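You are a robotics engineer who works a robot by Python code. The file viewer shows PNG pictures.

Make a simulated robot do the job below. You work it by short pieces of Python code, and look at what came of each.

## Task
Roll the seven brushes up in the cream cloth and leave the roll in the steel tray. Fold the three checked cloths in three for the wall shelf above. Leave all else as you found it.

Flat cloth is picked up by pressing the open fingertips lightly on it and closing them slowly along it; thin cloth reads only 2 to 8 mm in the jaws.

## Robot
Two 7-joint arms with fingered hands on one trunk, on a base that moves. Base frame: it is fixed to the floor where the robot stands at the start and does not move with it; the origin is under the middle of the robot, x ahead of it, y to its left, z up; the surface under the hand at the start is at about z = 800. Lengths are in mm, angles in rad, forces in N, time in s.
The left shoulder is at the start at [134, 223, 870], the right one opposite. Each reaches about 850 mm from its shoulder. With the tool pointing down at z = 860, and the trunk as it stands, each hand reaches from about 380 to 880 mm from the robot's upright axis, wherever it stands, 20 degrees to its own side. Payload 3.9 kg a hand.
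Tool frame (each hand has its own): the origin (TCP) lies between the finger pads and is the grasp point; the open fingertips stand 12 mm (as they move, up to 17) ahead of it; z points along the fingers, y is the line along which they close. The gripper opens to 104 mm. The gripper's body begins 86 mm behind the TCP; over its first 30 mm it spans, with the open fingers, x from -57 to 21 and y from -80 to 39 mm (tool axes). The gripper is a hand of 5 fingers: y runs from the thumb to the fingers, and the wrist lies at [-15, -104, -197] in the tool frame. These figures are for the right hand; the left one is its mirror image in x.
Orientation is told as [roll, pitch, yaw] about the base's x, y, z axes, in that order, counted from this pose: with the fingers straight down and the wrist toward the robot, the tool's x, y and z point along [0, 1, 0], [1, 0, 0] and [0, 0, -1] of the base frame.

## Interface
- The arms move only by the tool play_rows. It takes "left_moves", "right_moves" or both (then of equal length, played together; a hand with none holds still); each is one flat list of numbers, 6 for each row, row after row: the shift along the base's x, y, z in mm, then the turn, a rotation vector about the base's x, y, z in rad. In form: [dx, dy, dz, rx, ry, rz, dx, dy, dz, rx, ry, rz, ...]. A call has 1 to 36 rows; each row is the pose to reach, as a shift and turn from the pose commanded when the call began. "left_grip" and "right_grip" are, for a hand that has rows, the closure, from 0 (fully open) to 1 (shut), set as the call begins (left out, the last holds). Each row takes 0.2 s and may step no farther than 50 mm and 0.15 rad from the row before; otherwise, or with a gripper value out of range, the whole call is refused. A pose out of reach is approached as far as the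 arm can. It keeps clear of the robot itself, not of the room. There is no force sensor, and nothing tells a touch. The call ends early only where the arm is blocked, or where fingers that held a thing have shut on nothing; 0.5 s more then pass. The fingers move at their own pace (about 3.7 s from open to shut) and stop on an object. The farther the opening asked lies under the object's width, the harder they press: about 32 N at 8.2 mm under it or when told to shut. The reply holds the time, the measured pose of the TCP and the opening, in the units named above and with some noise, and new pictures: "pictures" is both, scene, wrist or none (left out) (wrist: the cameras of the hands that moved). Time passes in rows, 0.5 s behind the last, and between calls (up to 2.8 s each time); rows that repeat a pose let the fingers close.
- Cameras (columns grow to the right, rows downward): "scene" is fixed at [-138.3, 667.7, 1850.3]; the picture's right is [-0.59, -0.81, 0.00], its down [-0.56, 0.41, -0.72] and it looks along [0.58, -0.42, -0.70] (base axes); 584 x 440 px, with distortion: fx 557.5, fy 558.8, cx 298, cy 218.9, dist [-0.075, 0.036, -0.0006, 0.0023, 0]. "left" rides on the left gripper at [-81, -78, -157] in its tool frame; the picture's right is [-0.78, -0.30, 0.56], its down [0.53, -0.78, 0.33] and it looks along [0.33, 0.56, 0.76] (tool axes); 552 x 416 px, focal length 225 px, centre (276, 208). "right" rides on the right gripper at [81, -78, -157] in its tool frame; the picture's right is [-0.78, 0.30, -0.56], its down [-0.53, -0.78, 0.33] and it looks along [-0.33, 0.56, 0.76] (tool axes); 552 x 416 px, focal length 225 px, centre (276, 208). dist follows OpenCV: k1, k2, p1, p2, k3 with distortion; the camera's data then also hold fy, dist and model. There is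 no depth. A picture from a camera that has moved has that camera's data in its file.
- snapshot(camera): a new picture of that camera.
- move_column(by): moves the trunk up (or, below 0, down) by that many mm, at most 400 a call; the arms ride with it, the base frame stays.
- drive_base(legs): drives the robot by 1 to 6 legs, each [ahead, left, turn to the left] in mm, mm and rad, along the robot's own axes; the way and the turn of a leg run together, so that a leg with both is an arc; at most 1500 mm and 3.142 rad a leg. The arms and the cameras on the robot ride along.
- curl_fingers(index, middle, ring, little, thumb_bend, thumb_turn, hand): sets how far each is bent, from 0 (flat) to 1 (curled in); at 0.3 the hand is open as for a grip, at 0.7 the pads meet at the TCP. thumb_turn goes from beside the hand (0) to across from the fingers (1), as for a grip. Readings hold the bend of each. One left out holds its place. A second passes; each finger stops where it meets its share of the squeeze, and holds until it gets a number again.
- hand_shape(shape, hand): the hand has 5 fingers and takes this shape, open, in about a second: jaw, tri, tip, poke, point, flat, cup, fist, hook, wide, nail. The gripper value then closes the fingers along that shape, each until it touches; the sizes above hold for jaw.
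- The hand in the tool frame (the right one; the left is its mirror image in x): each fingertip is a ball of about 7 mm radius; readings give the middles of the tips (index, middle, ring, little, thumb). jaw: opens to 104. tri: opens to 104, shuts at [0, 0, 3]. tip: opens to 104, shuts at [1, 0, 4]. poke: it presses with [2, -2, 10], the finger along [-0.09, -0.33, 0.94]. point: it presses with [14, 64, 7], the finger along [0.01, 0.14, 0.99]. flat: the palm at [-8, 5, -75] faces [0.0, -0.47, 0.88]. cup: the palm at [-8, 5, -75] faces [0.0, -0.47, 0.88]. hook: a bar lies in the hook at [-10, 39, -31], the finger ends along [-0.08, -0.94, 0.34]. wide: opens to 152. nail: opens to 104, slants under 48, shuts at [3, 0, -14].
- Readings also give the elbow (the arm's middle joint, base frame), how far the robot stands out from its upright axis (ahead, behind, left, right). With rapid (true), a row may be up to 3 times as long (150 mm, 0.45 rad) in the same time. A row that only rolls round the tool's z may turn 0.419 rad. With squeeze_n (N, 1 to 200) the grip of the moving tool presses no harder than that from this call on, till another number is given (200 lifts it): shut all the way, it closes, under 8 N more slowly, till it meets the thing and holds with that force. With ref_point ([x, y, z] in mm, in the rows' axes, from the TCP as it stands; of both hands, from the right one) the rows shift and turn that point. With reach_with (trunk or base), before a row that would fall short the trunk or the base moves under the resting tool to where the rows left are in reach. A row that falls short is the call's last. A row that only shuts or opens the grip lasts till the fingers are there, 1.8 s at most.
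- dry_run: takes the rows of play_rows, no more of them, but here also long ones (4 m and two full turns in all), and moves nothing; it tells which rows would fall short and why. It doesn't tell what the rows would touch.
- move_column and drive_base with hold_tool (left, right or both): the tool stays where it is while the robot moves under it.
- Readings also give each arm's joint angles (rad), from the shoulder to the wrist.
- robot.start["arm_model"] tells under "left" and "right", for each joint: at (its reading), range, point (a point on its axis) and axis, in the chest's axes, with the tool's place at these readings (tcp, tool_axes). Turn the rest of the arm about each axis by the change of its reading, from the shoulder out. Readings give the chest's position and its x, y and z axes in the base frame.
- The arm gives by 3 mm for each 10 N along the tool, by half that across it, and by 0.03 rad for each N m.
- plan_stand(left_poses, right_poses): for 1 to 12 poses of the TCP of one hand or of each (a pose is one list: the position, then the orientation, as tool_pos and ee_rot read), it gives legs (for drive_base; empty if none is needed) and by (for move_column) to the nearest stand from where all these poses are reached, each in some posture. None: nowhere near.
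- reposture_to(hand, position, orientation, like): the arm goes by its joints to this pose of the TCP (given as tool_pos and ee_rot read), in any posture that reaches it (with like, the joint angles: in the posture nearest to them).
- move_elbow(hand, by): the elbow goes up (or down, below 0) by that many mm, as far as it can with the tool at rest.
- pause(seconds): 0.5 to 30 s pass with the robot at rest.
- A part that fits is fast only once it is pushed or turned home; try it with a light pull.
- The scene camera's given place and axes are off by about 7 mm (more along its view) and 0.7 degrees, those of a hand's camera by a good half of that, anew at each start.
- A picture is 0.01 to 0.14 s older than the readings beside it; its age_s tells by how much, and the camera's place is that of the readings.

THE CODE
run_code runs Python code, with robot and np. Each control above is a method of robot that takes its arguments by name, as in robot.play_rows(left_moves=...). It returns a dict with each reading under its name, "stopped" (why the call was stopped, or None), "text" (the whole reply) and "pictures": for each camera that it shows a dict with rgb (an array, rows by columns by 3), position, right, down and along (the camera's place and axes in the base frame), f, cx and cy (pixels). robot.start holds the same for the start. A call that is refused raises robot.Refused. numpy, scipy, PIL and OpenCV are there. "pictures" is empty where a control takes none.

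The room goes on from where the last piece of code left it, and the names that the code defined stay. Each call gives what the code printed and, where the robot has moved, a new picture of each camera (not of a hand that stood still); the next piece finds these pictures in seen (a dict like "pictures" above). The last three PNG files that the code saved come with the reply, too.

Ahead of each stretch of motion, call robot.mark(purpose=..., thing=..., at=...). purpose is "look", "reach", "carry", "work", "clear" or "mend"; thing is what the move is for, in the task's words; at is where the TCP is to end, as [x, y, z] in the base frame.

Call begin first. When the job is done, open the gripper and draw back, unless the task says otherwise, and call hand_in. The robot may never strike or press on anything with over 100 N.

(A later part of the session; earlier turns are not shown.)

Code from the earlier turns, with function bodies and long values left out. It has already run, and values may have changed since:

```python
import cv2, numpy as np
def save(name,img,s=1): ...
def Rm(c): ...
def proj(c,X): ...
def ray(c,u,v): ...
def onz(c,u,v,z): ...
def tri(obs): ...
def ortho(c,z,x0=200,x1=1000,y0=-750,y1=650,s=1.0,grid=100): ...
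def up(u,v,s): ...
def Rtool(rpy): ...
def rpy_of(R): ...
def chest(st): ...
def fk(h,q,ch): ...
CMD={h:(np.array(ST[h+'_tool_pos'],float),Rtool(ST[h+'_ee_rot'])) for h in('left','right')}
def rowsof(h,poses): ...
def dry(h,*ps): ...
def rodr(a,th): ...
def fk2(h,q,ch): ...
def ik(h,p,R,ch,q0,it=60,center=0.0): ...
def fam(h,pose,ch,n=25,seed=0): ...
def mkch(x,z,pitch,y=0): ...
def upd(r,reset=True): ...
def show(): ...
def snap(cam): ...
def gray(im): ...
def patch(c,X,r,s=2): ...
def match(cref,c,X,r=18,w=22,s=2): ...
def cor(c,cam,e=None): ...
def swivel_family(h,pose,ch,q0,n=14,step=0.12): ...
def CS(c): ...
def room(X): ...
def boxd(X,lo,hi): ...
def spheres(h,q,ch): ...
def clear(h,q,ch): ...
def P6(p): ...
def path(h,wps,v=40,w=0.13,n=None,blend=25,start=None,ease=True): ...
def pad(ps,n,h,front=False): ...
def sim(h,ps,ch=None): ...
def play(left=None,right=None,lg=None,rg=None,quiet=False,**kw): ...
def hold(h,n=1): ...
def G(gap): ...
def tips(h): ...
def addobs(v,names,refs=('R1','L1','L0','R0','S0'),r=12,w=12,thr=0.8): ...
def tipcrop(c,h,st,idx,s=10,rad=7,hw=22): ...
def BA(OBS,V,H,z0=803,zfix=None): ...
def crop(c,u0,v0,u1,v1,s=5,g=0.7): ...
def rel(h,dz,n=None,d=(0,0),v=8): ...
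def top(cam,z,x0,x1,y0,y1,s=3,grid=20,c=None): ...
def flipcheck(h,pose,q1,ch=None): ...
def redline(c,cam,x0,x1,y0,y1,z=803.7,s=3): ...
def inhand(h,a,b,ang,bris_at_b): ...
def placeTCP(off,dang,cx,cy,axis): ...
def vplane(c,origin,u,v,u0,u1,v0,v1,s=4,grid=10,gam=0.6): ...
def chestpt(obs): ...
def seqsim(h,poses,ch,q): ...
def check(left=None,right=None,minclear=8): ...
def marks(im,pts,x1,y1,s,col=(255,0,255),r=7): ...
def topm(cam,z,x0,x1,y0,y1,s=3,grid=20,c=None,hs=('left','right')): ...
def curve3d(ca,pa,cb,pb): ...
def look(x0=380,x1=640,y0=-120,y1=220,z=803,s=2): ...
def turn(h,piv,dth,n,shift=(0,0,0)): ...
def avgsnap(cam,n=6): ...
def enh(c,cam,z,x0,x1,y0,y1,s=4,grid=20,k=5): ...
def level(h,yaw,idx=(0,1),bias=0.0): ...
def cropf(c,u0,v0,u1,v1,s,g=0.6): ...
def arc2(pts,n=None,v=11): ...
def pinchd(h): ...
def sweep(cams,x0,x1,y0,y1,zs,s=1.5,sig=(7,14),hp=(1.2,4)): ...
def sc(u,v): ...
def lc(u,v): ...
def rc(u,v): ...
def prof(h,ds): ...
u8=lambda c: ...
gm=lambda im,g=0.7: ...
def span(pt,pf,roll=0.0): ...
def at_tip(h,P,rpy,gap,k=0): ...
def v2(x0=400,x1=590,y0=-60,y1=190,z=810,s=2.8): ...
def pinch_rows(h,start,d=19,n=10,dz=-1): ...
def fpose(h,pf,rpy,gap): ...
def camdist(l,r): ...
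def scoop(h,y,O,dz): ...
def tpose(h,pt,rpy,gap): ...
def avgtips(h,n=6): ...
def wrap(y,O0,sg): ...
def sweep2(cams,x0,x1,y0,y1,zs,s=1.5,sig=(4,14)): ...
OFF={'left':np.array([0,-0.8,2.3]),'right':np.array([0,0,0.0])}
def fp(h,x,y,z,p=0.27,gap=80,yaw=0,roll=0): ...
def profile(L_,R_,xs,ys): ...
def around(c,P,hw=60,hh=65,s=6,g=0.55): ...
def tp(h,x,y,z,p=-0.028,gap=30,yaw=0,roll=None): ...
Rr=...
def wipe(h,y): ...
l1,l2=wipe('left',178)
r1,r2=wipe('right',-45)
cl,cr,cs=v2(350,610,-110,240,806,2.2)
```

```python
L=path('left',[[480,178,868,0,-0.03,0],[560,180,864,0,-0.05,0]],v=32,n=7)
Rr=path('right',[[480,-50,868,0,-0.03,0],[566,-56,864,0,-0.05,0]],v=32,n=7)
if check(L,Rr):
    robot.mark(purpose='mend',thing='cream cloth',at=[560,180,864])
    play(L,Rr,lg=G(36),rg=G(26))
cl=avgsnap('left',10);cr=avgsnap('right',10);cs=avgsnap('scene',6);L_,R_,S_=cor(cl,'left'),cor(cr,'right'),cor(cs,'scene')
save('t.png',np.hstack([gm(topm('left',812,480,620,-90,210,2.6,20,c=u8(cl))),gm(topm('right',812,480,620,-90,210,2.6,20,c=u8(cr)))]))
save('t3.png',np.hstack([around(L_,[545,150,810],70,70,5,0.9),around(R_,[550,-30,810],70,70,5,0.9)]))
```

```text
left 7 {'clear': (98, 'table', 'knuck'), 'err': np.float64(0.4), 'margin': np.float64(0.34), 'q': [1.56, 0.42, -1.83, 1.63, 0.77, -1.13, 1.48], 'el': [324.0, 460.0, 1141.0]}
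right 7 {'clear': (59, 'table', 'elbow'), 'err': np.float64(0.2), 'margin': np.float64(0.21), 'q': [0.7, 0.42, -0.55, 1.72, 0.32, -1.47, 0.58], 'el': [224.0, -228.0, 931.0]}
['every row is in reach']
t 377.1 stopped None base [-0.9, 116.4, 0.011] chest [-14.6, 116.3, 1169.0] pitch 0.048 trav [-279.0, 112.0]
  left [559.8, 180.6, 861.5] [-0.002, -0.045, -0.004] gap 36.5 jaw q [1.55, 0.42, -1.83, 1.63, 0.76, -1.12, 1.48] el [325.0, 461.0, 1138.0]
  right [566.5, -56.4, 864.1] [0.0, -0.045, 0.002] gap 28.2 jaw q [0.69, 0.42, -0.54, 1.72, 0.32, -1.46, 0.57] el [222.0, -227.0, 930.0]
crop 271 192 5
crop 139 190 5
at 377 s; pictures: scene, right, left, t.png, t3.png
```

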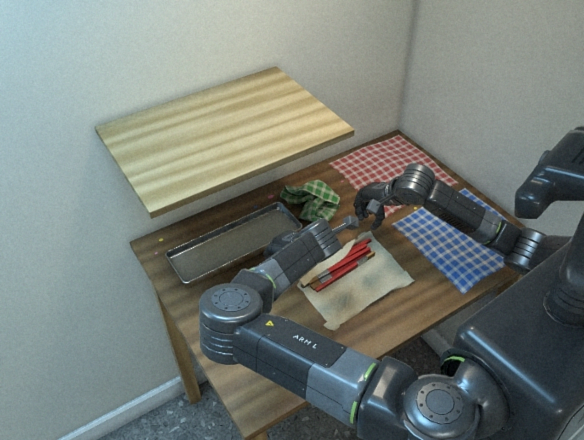

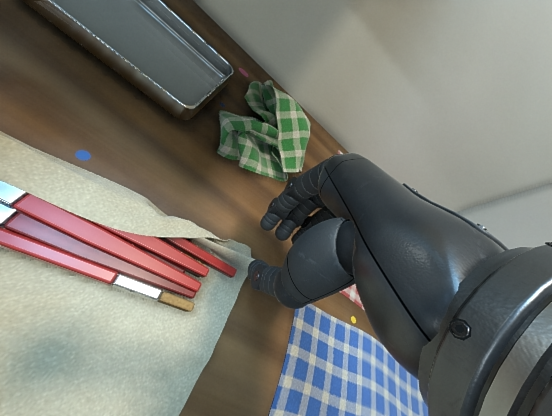

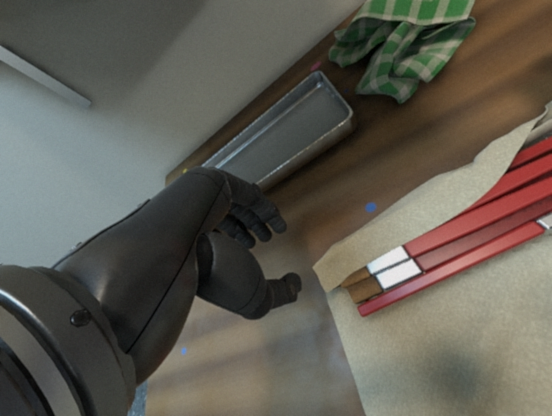

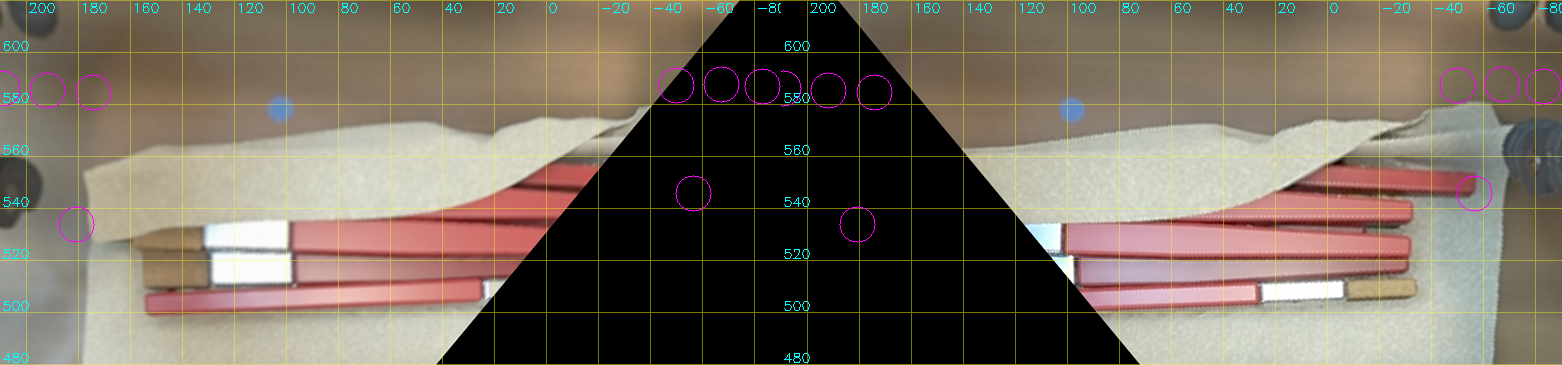

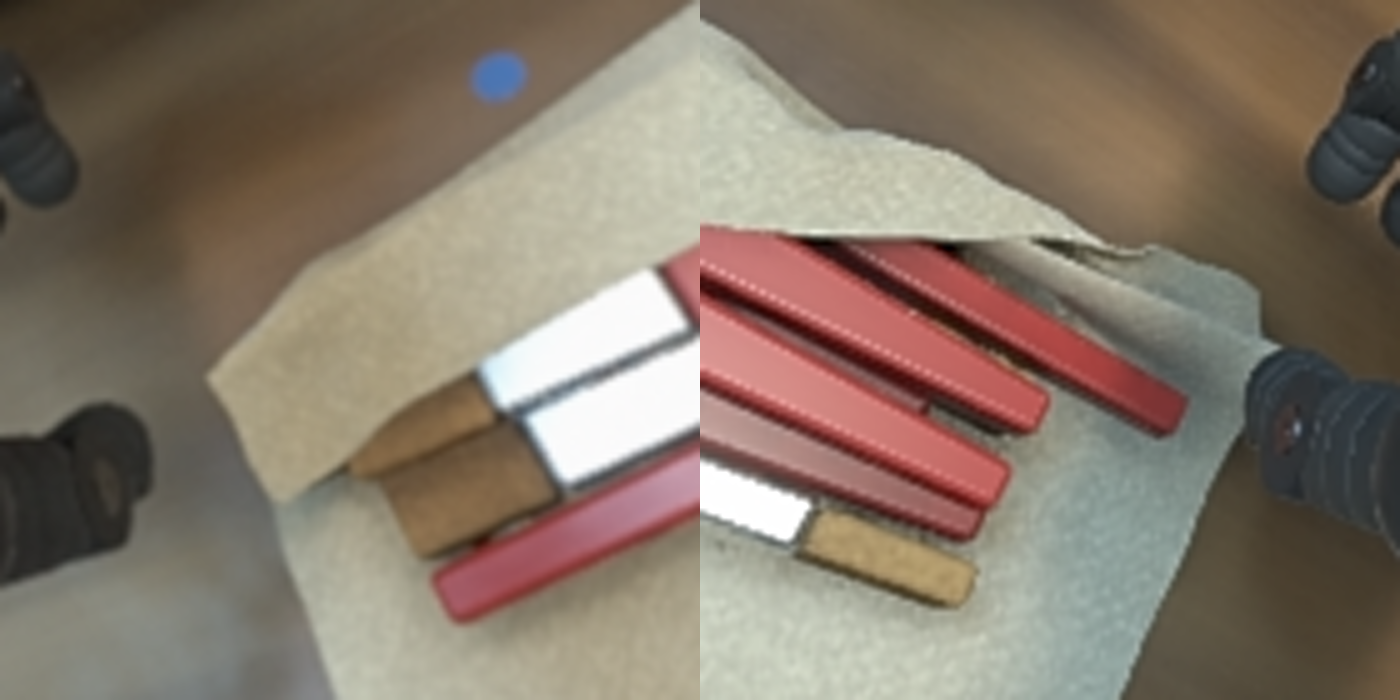

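```python
(Pl,Rl),gl=span([532,162,824.5],[575,164,818],0);(Pr,Rg),gr=span([553,-58,817],[592,-60,810.5],0)
Pl=Pl+OFF['left'];print(Pl,gl,Pr,gr,rpy_of(Rl),rpy_of(Rg))
L=path('left',[(Pl+[0,4,22],Rl),(Pl+[0,0,6],Rl),(Pl,Rl)],v=[10,8,4],n=8)
Rr=path('right',[(Pr+[0,0,24],Rg),(Pr+[0,0,6],Rg),(Pr,Rg)],v=[10,8,4],n=8)
print(camdist(L,Rr))
if check(L,Rr):
    robot.mark(purpose='mend',thing='cream cloth',at=Pl.round().tolist())
    play(L,Rr,lg=G(gl),rg=G(gr))
print(tips('left').round(1)[[0,1,4]],tips('right').round(1)[[0,1,4]])
cl=avgsnap('left',4);cr=avgsnap('right',4)
save('t.png',np.hstack([cropf(cl,220,160,420,340,4,0.8),cropf(cr,130,160,330,340,4,0.8)]))
```

```text
[553.88335446 162.21783044 826.72690438] 29.53446910208048 [572.92182426 -59.02163201 816.92200195] 25.588508433635134 [0.         0.12021714 0.04647813] [ 3.46944695e-18  1.32379607e-01 -5.12371674e-02]
58.58048161495221
left 8 {'clear': (60, 'table', 'knuck'), 'err': np.float64(0.1), 'margin': np.float64(0.72), 'q': [1.51, 0.32, -1.82, 1.45, 0.96, -1.13, 1.39], 'el': [335.0, 428.0, 1124.0]}
right 8 {'clear': (50, 'table', 'knuck'), 'err': np.float64(0.4), 'margin': np.float64(0.46), 'q': [0.74, 0.35, -0.56, 1.5, 0.37, -1.49, 0.55], 'el': [240.0, -207.0, 935.0]}
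['every row is in reach']
t 379.3 stopped None base [-0.9, 116.4, 0.011] chest [-14.7, 116.3, 1169.1] pitch 0.048 trav [-279.0, 112.0]
  left [553.0, 163.1, 824.4] [0.0, 0.122, 0.042] gap 29.1 jaw q [1.49, 0.32, -1.81, 1.45, 0.94, -1.13, 1.38] el [333.0, 430.0, 1118.0]
  right [573.2, -59.5, 817.0] [0.002, 0.134, -0.052] gap 26.2 jaw q [0.74, 0.35, -0.55, 1.49, 0.36, -1.49, 0.55] el [238.0, -206.0, 934.0]
[[574.1 157.9 816.1]
 [575.  174.9 817.7]
 [529.3 161.8 825.1]] [[593.1 -54.5 810.1]
 [592.6 -71.5 810.3]
 [552.4 -58.8 816.3]]
at 379 s; pictures: scene, right, left, t.png
```

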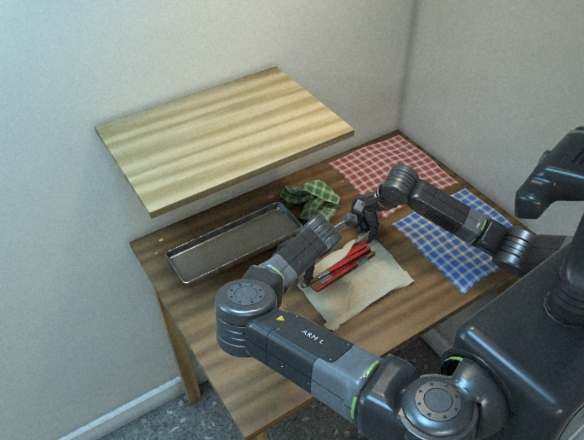

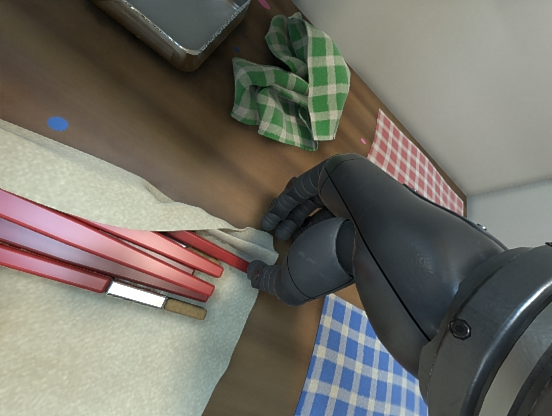

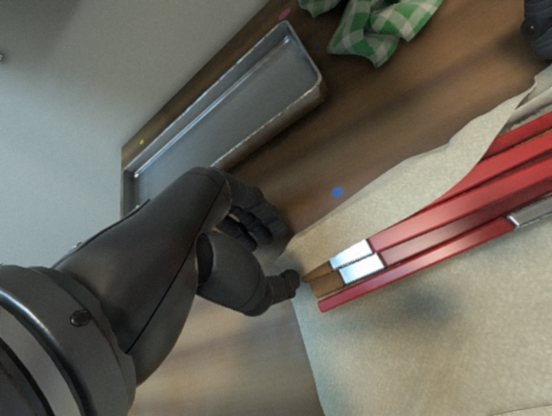

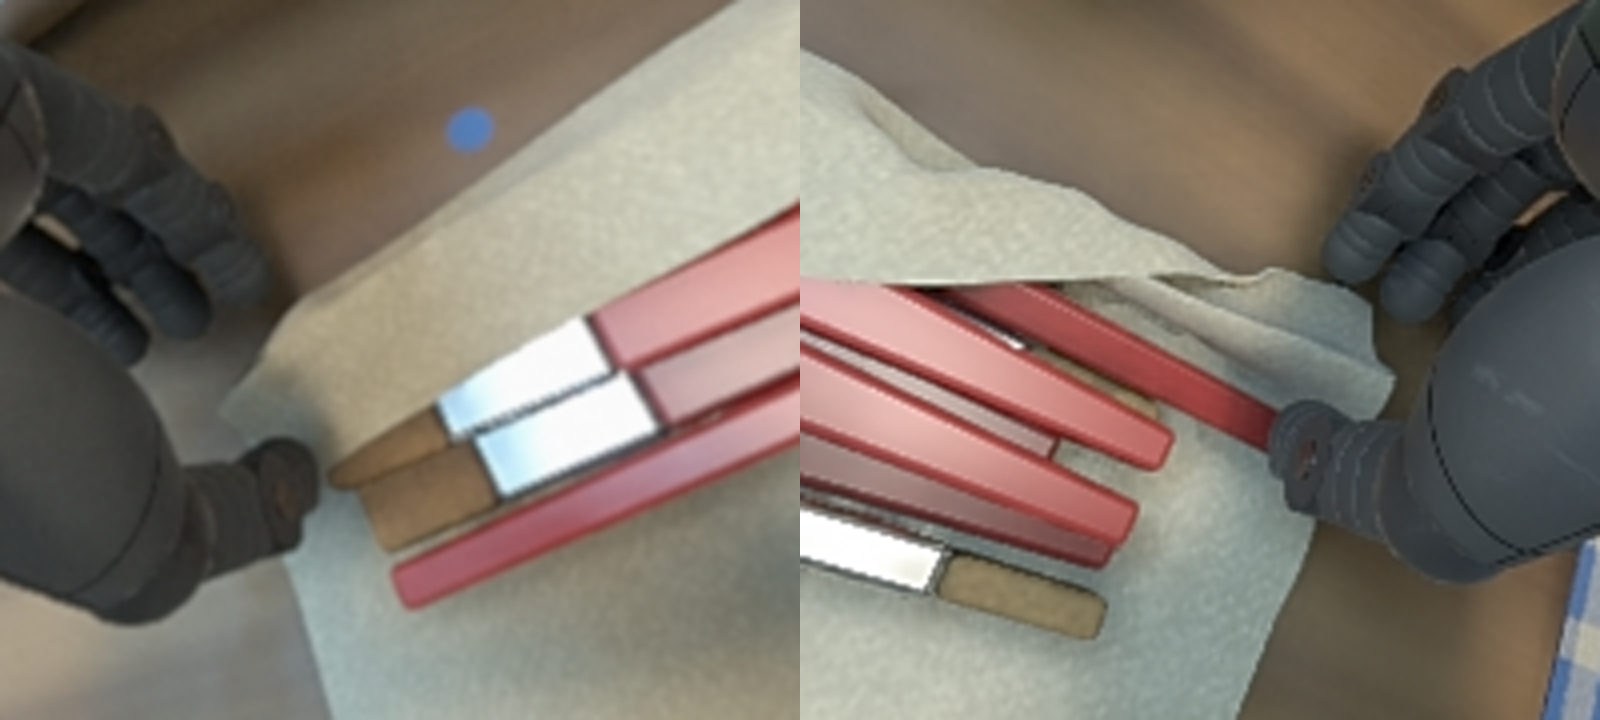

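```python
play(pinch_rows('left',CMD['left'],-4,7,-1.0),pinch_rows('right',CMD['right'],1,7,-1.5),lg=1,rg=1,squeeze_n=13)
print(pinchd('left'),pinchd('right'));print(tips('left').round(1)[[0,1,4]],tips('right').round(1)[[0,1,4]])
cl=avgsnap('left',4);cr=avgsnap('right',4)
save('t.png',np.hstack([cropf(cl,220,160,420,340,4,0.8),cropf(cr,130,160,330,340,4,0.8)]))
```

```text
t 382.7 stopped None base [-0.9, 116.4, 0.011] chest [-14.6, 116.3, 1168.4] pitch 0.049 trav [-279.0, 112.0]
  left [557.2, 162.9, 823.3] [0.0, 0.122, 0.042] gap 0.0 jaw q [1.5, 0.32, -1.82, 1.43, 0.95, -1.11, 1.38] el [334.0, 427.0, 1120.0]
  right [573.2, -59.3, 816.1] [0.002, 0.134, -0.054] gap 0.0 jaw q [0.74, 0.35, -0.55, 1.49, 0.36, -1.49, 0.55] el [238.0, -206.0, 934.0]
[13.3 10.5] [13.5 14.3]
[[560.  157.1 818.9]
 [556.5 173.4 818.1]
 [549.6 165.5 818.5]] [[575.  -52.4 811.5]
 [571.5 -69.9 812.9]
 [563.2 -58.3 813.9]]
at 383 s; pictures: scene, right, left, t.png
```

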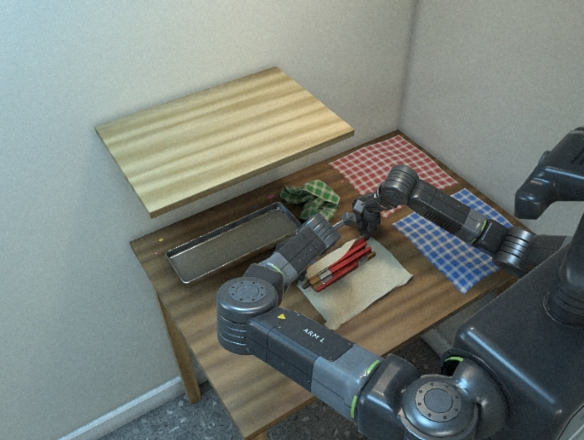

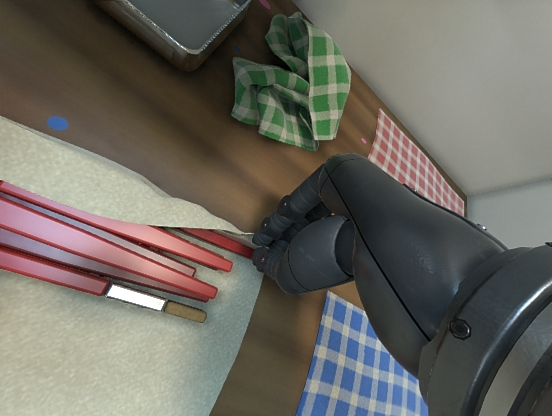

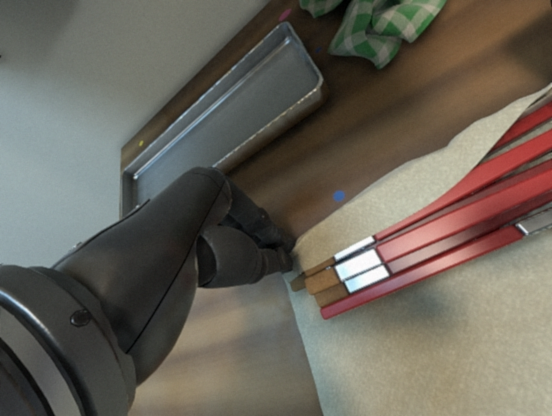

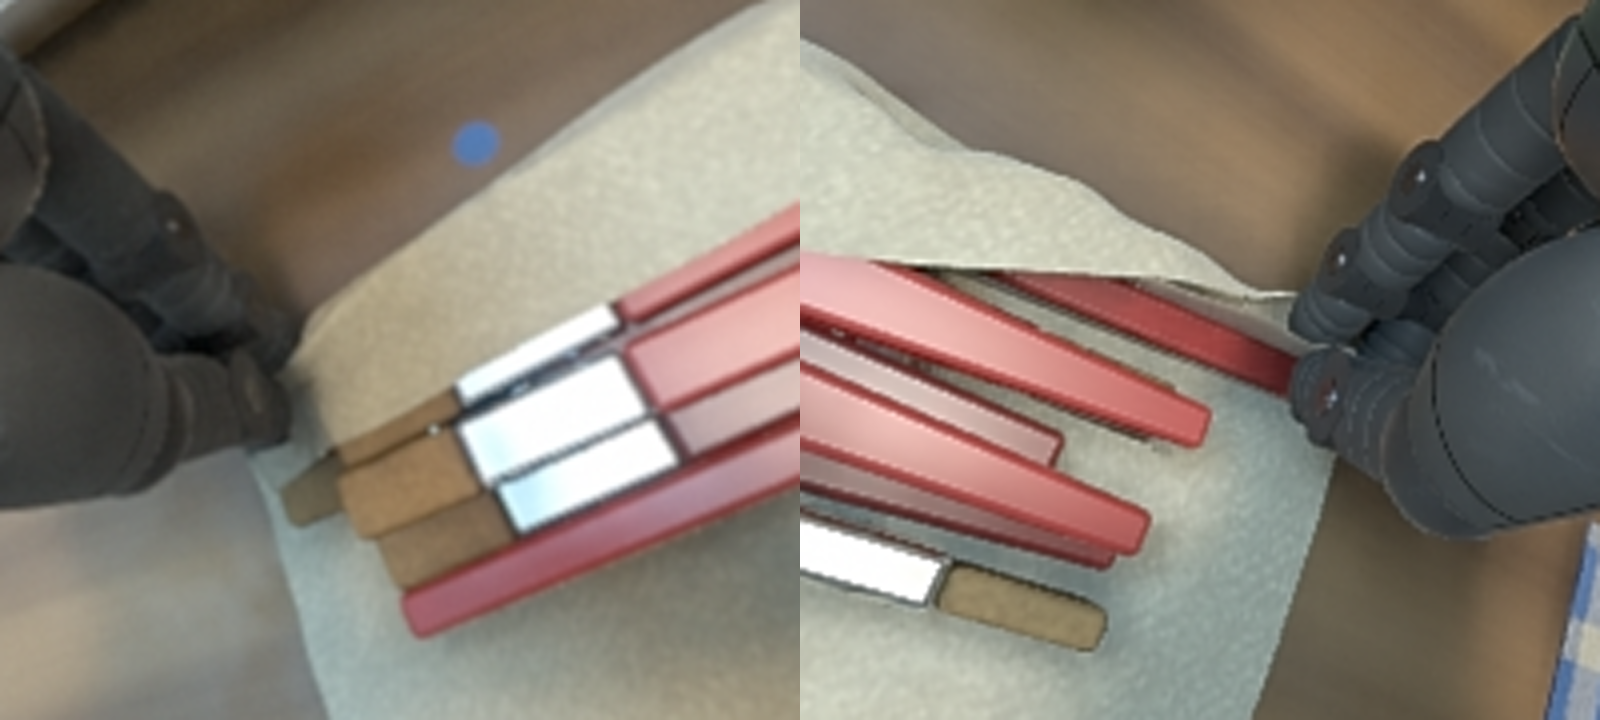

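```python
L=path('left',[[556,163,834,0,0.08,0.03],[551,164,845,0,0.03,0.02]],v=6,n=5)
Rr=path('right',[[570,-59,826,0,0.08,-0.03],[560,-60,840,0,0.03,-0.02]],v=6,n=5)
play(L,Rr)
print(pinchd('left'),pinchd('right'))
cl=avgsnap('left',4);cr=avgsnap('right',4);cs=avgsnap('scene',4)
save('t.png',np.hstack([cropf(cl,240,120,500,340,3,0.8),cropf(cr,50,120,310,340,3,0.8)]))
save('s.png',cropf(cs,280,210,420,340,6,0.8))
```

```text
t 385.0 stopped None base [-0.9, 116.4, 0.011] chest [-14.5, 116.2, 1168.4] pitch 0.049 trav [-279.0, 112.0]
  left [550.6, 164.6, 842.2] [0.002, 0.03, 0.021] gap 0.0 jaw q [1.52, 0.36, -1.83, 1.57, 0.83, -1.14, 1.47] el [331.0, 442.0, 1128.0]
  right [559.8, -60.2, 840.3] [0.0, 0.033, -0.017] gap 0.0 jaw q [0.68, 0.4, -0.54, 1.67, 0.34, -1.48, 0.56] el [221.0, -223.0, 927.0]
[13.3 10.5] [12.3 13. ]
at 385 s; pictures: scene, right, left, t.png, s.png
```

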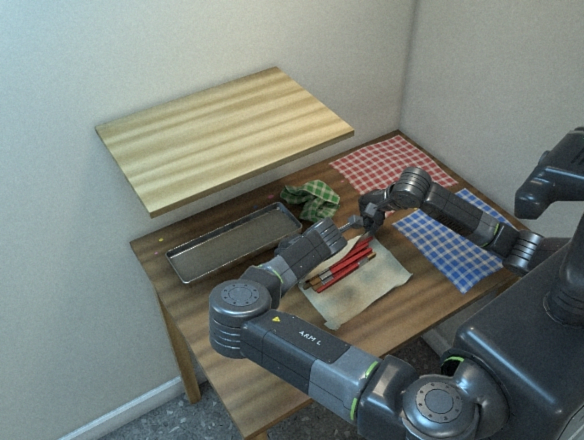

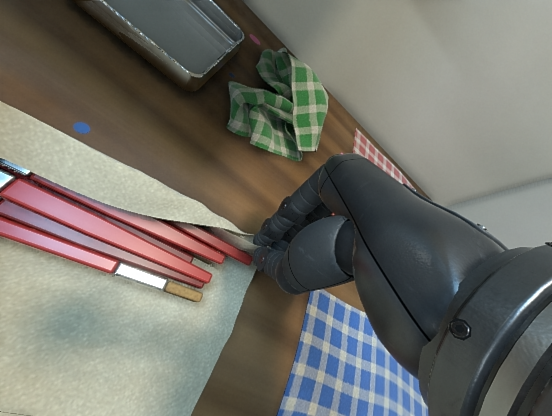

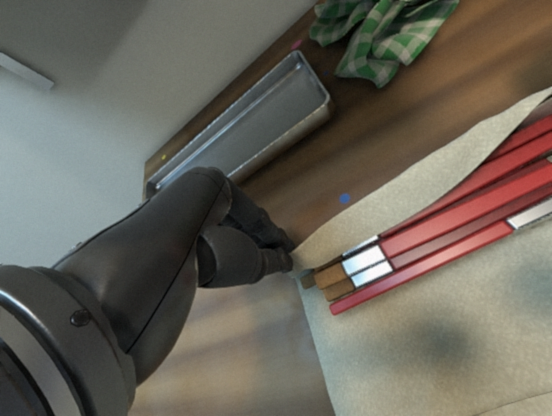

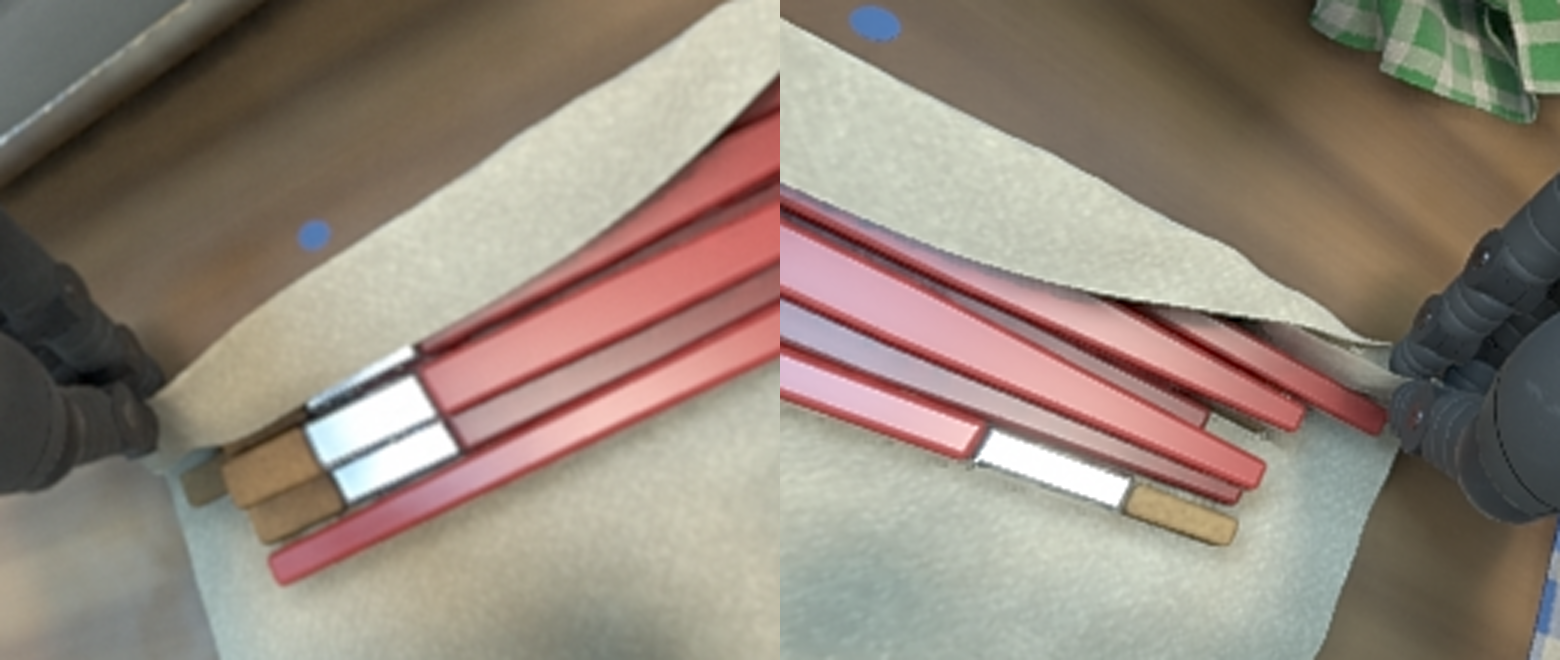

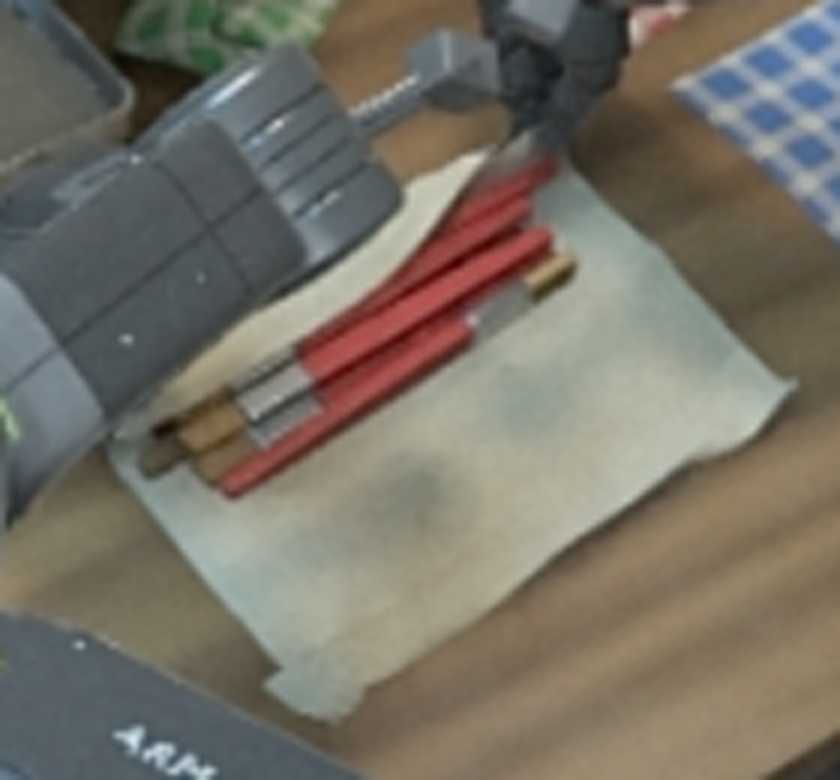

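```python
L=path('left',[[541,165,855,0,-0.05,0.01],[526,165,858,0,-0.15,0]],v=6,n=6)
Rr=path('right',[[547,-60,852,0,-0.05,-0.01],[528,-60,855,0,-0.15,0]],v=6,n=6)
play(L,Rr)
print(pinchd('left'),pinchd('right'))
cl=avgsnap('left',4);cr=avgsnap('right',4);cs=avgsnap('scene',4)
save('t.png',np.hstack([cropf(cl,240,100,500,320,3,0.8),cropf(cr,50,100,310,320,3,0.8)]))
save('s.png',cropf(cs,280,210,420,340,6,0.8))
```

```text
t 386.7 stopped None base [-0.9, 116.4, 0.011] chest [-15.0, 116.2, 1168.3] pitch 0.048 trav [-279.0, 112.0]
  left [525.5, 165.8, 855.3] [0.0, -0.152, -0.005] gap 0.0 jaw q [1.52, 0.42, -1.88, 1.8, 0.56, -1.23, 1.69] el [324.0, 461.0, 1128.0]
  right [528.0, -59.7, 855.4] [-0.002, -0.148, 0.002] gap 0.0 jaw q [0.53, 0.49, -0.54, 1.93, 0.22, -1.4, 0.65] el [179.0, -250.0, 911.0]
[13.3 10.5] [13.3 14.3]
at 387 s; pictures: scene, right, left, t.png, s.png
```

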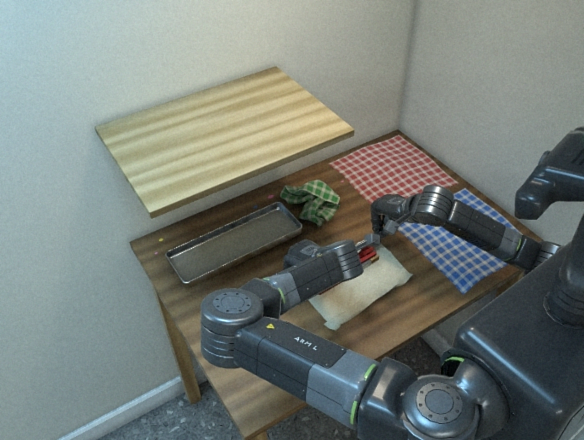

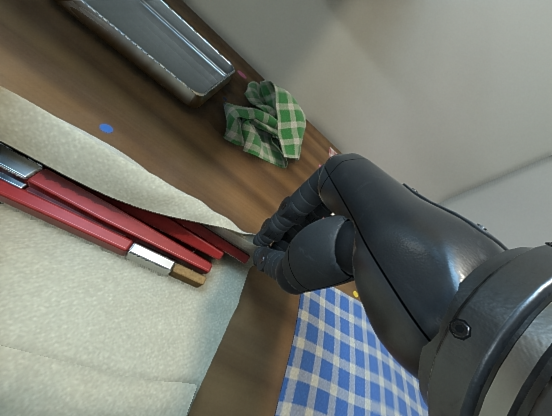

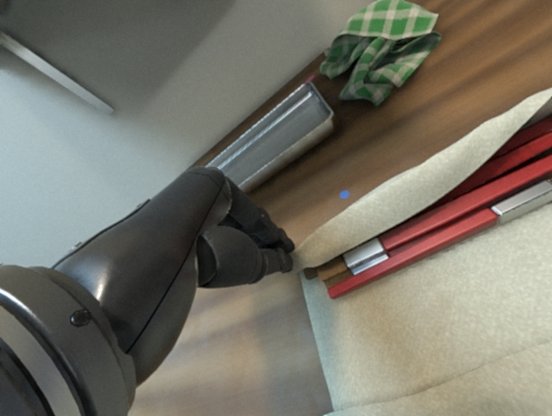

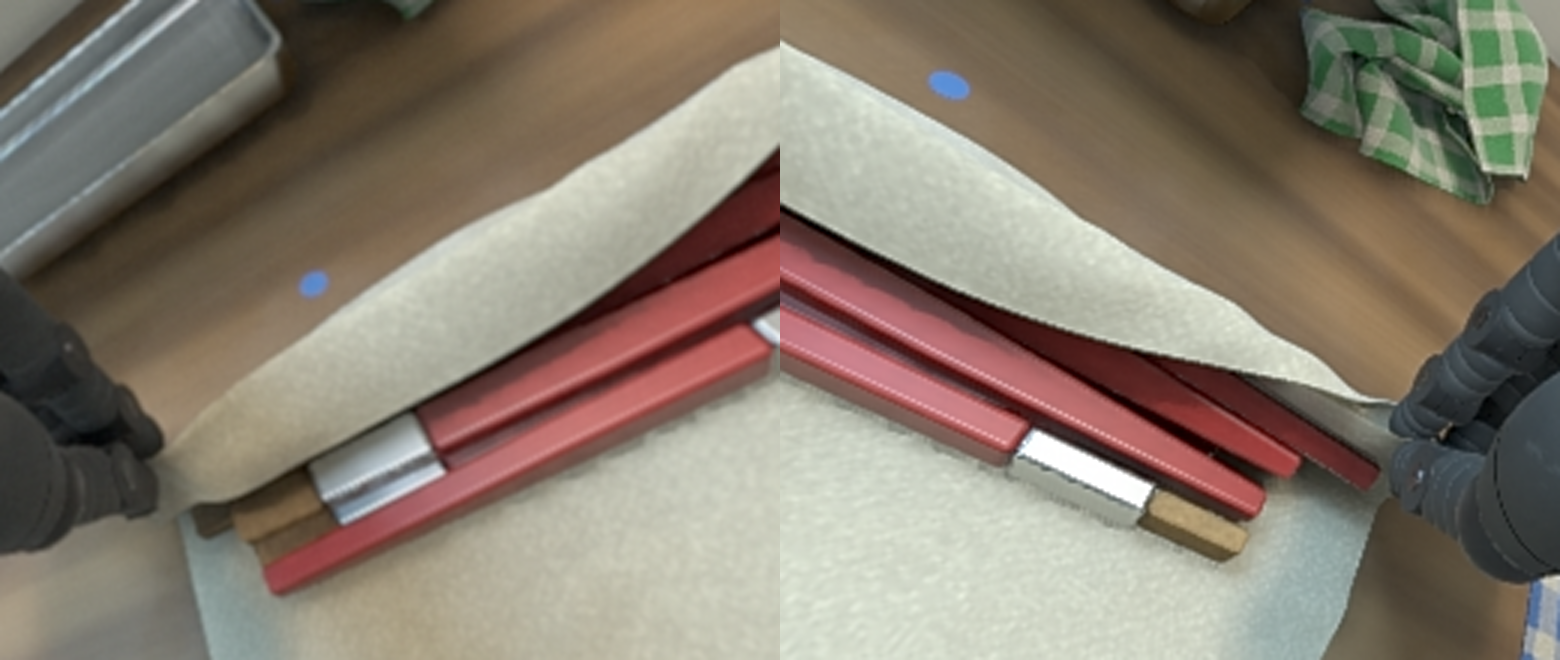

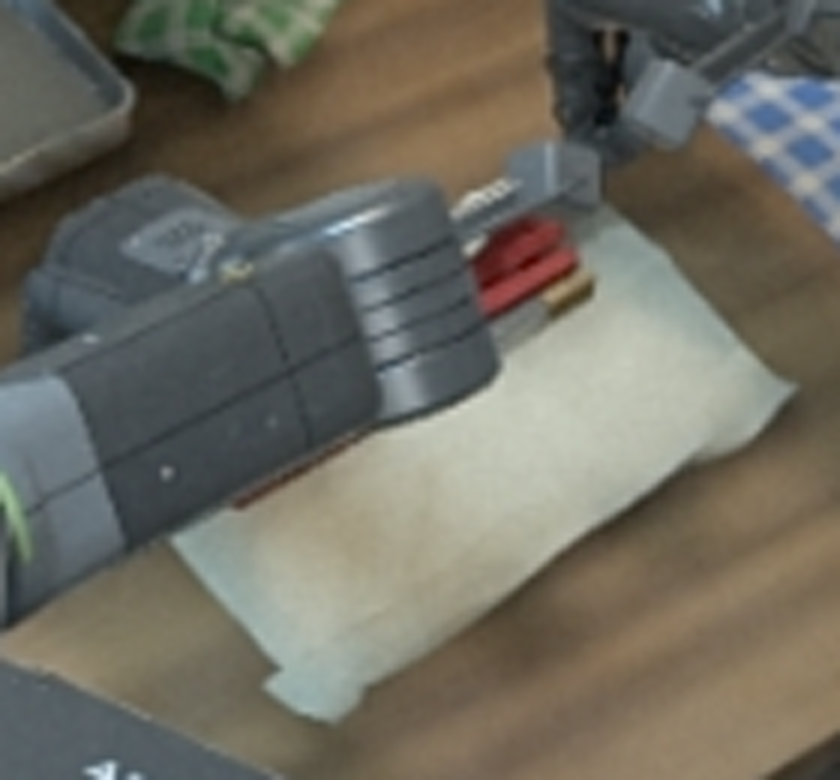

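```python
save('t.png',np.hstack([gm(topm('left',812,390,600,-90,210,2.6,20,c=u8(cl))),gm(topm('right',812,390,600,-90,210,2.6,20,c=u8(cr)))]))
L_,R_=cor(cl,'left'),cor(cr,'right');print(L_['position'],R_['position'])
Z,S=sweep([L_,R_],470,570,0,120,np.arange(800,866,1.5),s=1.5,sig=(3,14))
for x in range(560,474,-6):
    i=int((570-x)*1.5);print(x,' '.join('%d/%.1f'%(Z[i,int((120-y)*1.5)],S[i,int((120-y)*1.5)]) for y in (100,80,60,40,20)))
```

```text
[427.06822978  86.62780023 998.59267439] [428.57467769  13.81451305 995.20144363]
560 818/1.0 807/1.0 858/1.0 804/0.9 804/1.0
554 824/1.0 816/1.0 864/1.0 863/1.0 813/1.0
548 825/1.0 824/1.0 837/0.9 821/1.0 821/1.0
542 831/1.0 831/1.0 831/1.0 843/1.0 843/1.0
536 839/0.9 840/1.0 840/1.0 852/1.0 852/1.0
530 801/1.0 801/1.0 848/1.0 861/1.0 861/1.0
524 815/1.0 813/1.0 855/1.0 854/1.0 854/1.0
518 827/1.0 825/1.0 827/1.0 863/1.0 864/1.0
512 839/1.0 840/1.0 842/1.0 804/1.0 804/1.0
506 851/0.9 852/1.0 827/1.0 819/1.0 818/1.0
500 861/0.7 864/1.0 833/1.0 828/1.0 833/1.0
494 815/0.6 815/0.9 843/0.9 845/1.0 845/1.0
488 830/0.5 828/0.8 857/0.9 860/0.9 858/0.9
482 800/0.6 800/1.0 801/1.0 801/1.0 800/1.0
476 807/0.4 818/0.9 821/1.0 821/1.0 815/0.9
at 387 s; pictures: t.png
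```

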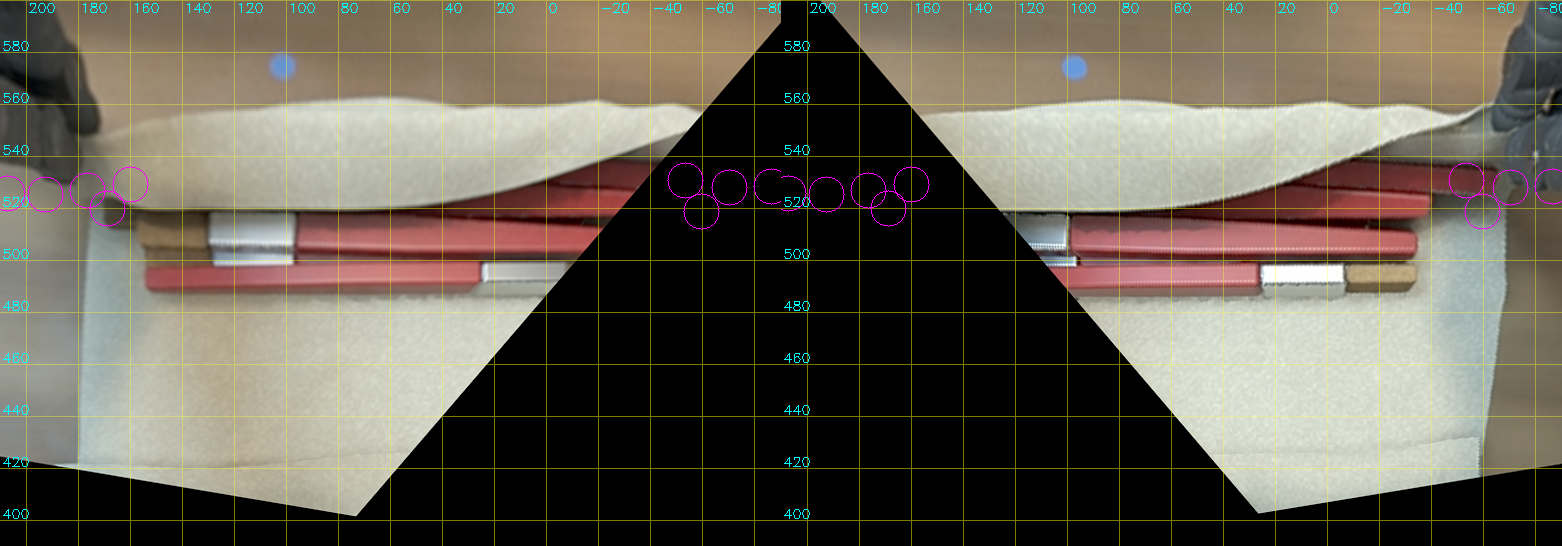

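```python
L=path('left',[[514,165,852,0,-0.27,0],[505,165,843,0,-0.38,0],[499,165,833,0,-0.48,0]],v=6,n=6)
Rr=path('right',[[515,-61,849,0,-0.27,0],[505,-62,839,0,-0.38,0],[498,-62,826,0,-0.48,0]],v=6,n=6)
if check(L,Rr): play(L,Rr)
print(pinchd('left'),pinchd('right'));print(tips('left').round(1)[[0,1,4]],tips('right').round(1)[[0,1,4]])
cl=avgsnap('left',4);cr=avgsnap('right',4);cs=avgsnap('scene',4)
save('t.png',np.hstack([cropf(cl,240,80,500,320,3,0.8),cropf(cr,50,80,310,320,3,0.8)]))
save('s.png',cropf(cs,280,210,420,340,6,0.8))
```

```text
left 6 {'clear': (64, 'table', 'knuck'), 'err': np.float64(0.0), 'margin': np.float64(0.54), 'q': [1.39, 0.41, -2.01, 1.93, 0.03, -1.46, 1.97], 'el': [318.0, 456.0, 1086.0]}
right 6 {'clear': (57, 'table', 'knuck'), 'err': np.float64(0.0), 'margin': np.float64(0.44), 'q': [0.2, 0.55, -0.55, 2.07, -0.22, -1.03, 0.86], 'el': [89.0, -268.0, 883.0]}
['every row is in reach']
t 388.8 stopped None base [-0.9, 116.4, 0.011] chest [-15.5, 116.1, 1167.8] pitch 0.048 trav [-279.0, 112.0]
  left [498.3, 165.3, 830.9] [-0.005, -0.48, 0.004] gap 0.0 jaw q [1.38, 0.41, -2.01, 1.93, 0.01, -1.46, 1.97] el [317.0, 457.0, 1081.0]
  right [497.8, -61.9, 826.9] [0.002, -0.476, 0.002] gap 0.0 jaw q [0.2, 0.54, -0.54, 2.06, -0.22, -1.02, 0.85] el [87.0, -266.0, 882.0]
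[13.3 10.5] [13.8 13.6]
[[503.  159.4 828.7]
 [501.  175.8 826.4]
 [494.9 168.2 822.7]] [[501.4 -55.9 823.9]
 [498.7 -72.6 823.6]
 [490.2 -62.8 819.6]]
at 389 s; pictures: scene, right, left, t.png, s.png
```

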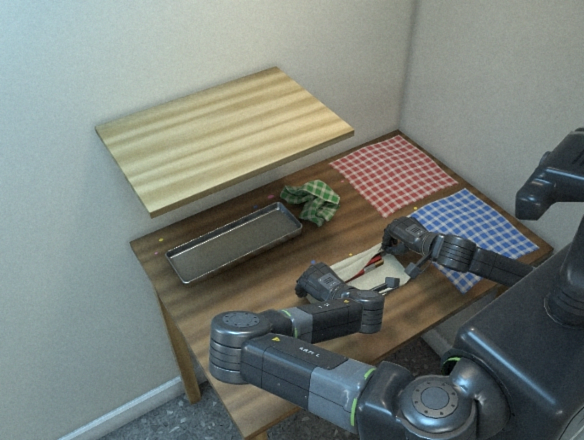

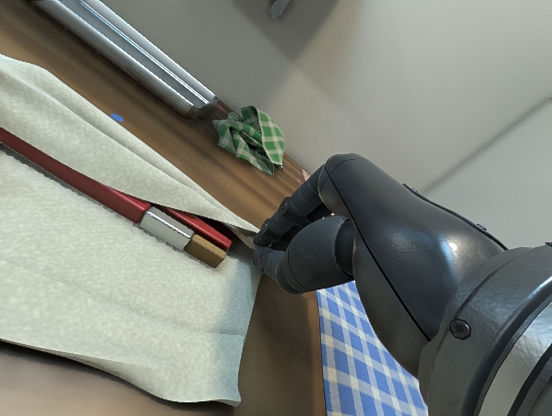

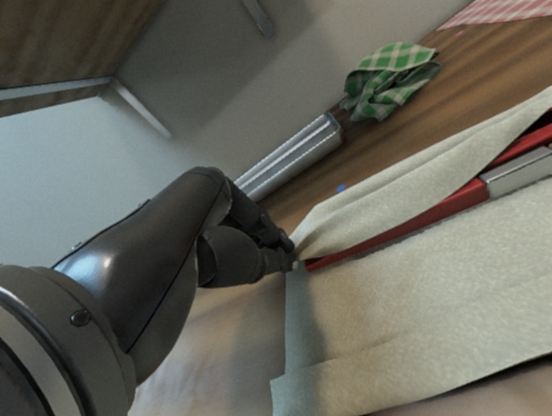

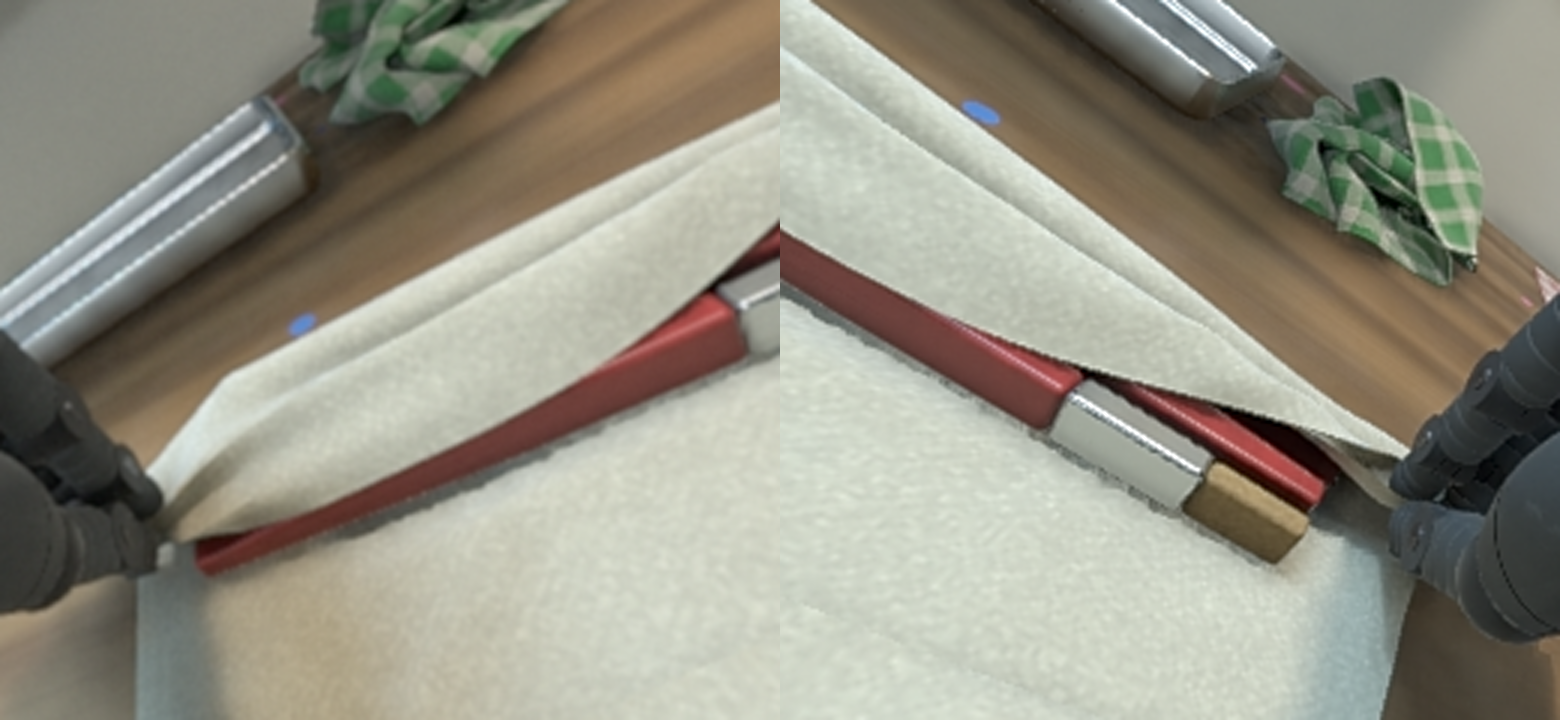

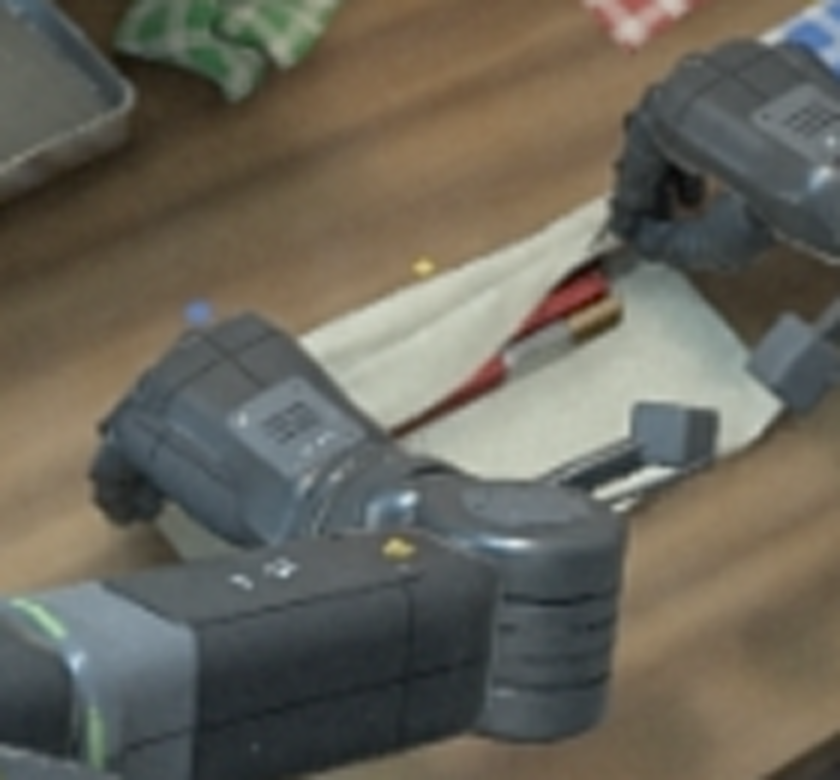

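```python
play(prof('left',[(-3,0,-1),(-7,0,-3),(-9,0,-5)]),prof('right',[(-3,0,-1),(-7,0,-2),(-9,0,-3)]),quiet=True)
ds=[(0,0,1),(-1,0,2),(-4,0,2),(-10,0,1),(-18,0,0),(-27,0,0),(-34,0,4)]
L=prof('left',ds);Rr=prof('right',ds)
L+=path('left',[[445,170,848,0,-0.3,0],[440,172,860,0,-0.1,0]],start=L[-1],v=16,w=0.11,n=5)
Rr+=path('right',[[445,-55,848,0,-0.3,0],[440,-48,860,0,-0.1,0]],start=Rr[-1],v=16,w=0.11,n=5)
if check(L,Rr): play(L,Rr,lg=G(20),rg=G(20))
cl,cr,cs=v2(360,590,-110,240,812,2.2)
save('s.png',cropf(cs,280,210,420,340,6,0.8))
```

```text
left 12 {'clear': (59, 'table', 'knuck'), 'err': np.float64(0.2), 'margin': np.float64(0.4), 'q': [1.49, 0.49, -1.84, 2.09, 0.55, -1.44, 1.77], 'el': [313.0, 481.0, 1120.0]}
right 12 {'clear': (54, 'table', 'knuck'), 'err': np.float64(0.2), 'margin': np.float64(0.26), 'q': [0.38, 0.5, -0.52, 2.22, 0.18, -1.61, 0.7], 'el': [139.0, -255.0, 891.0]}
['every row is in reach']
t 393.3 stopped None base [-0.9, 116.4, 0.011] chest [-15.8, 116.3, 1169.2] pitch 0.047 trav [-279.0, 112.0]
  left [439.8, 172.7, 857.4] [0.0, -0.105, 0.002] gap 21.8 jaw q [1.48, 0.49, -1.86, 2.08, 0.53, -1.44, 1.79] el [314.0, 480.0, 1119.0]
  right [440.1, -47.6, 859.9] [-0.003, -0.098, 0.002] gap 19.2 jaw q [0.37, 0.51, -0.52, 2.22, 0.18, -1.6, 0.7] el [137.0, -256.0, 894.0]
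at 393 s; pictures: scene, right, left, t.png, t3.png, s.png
```

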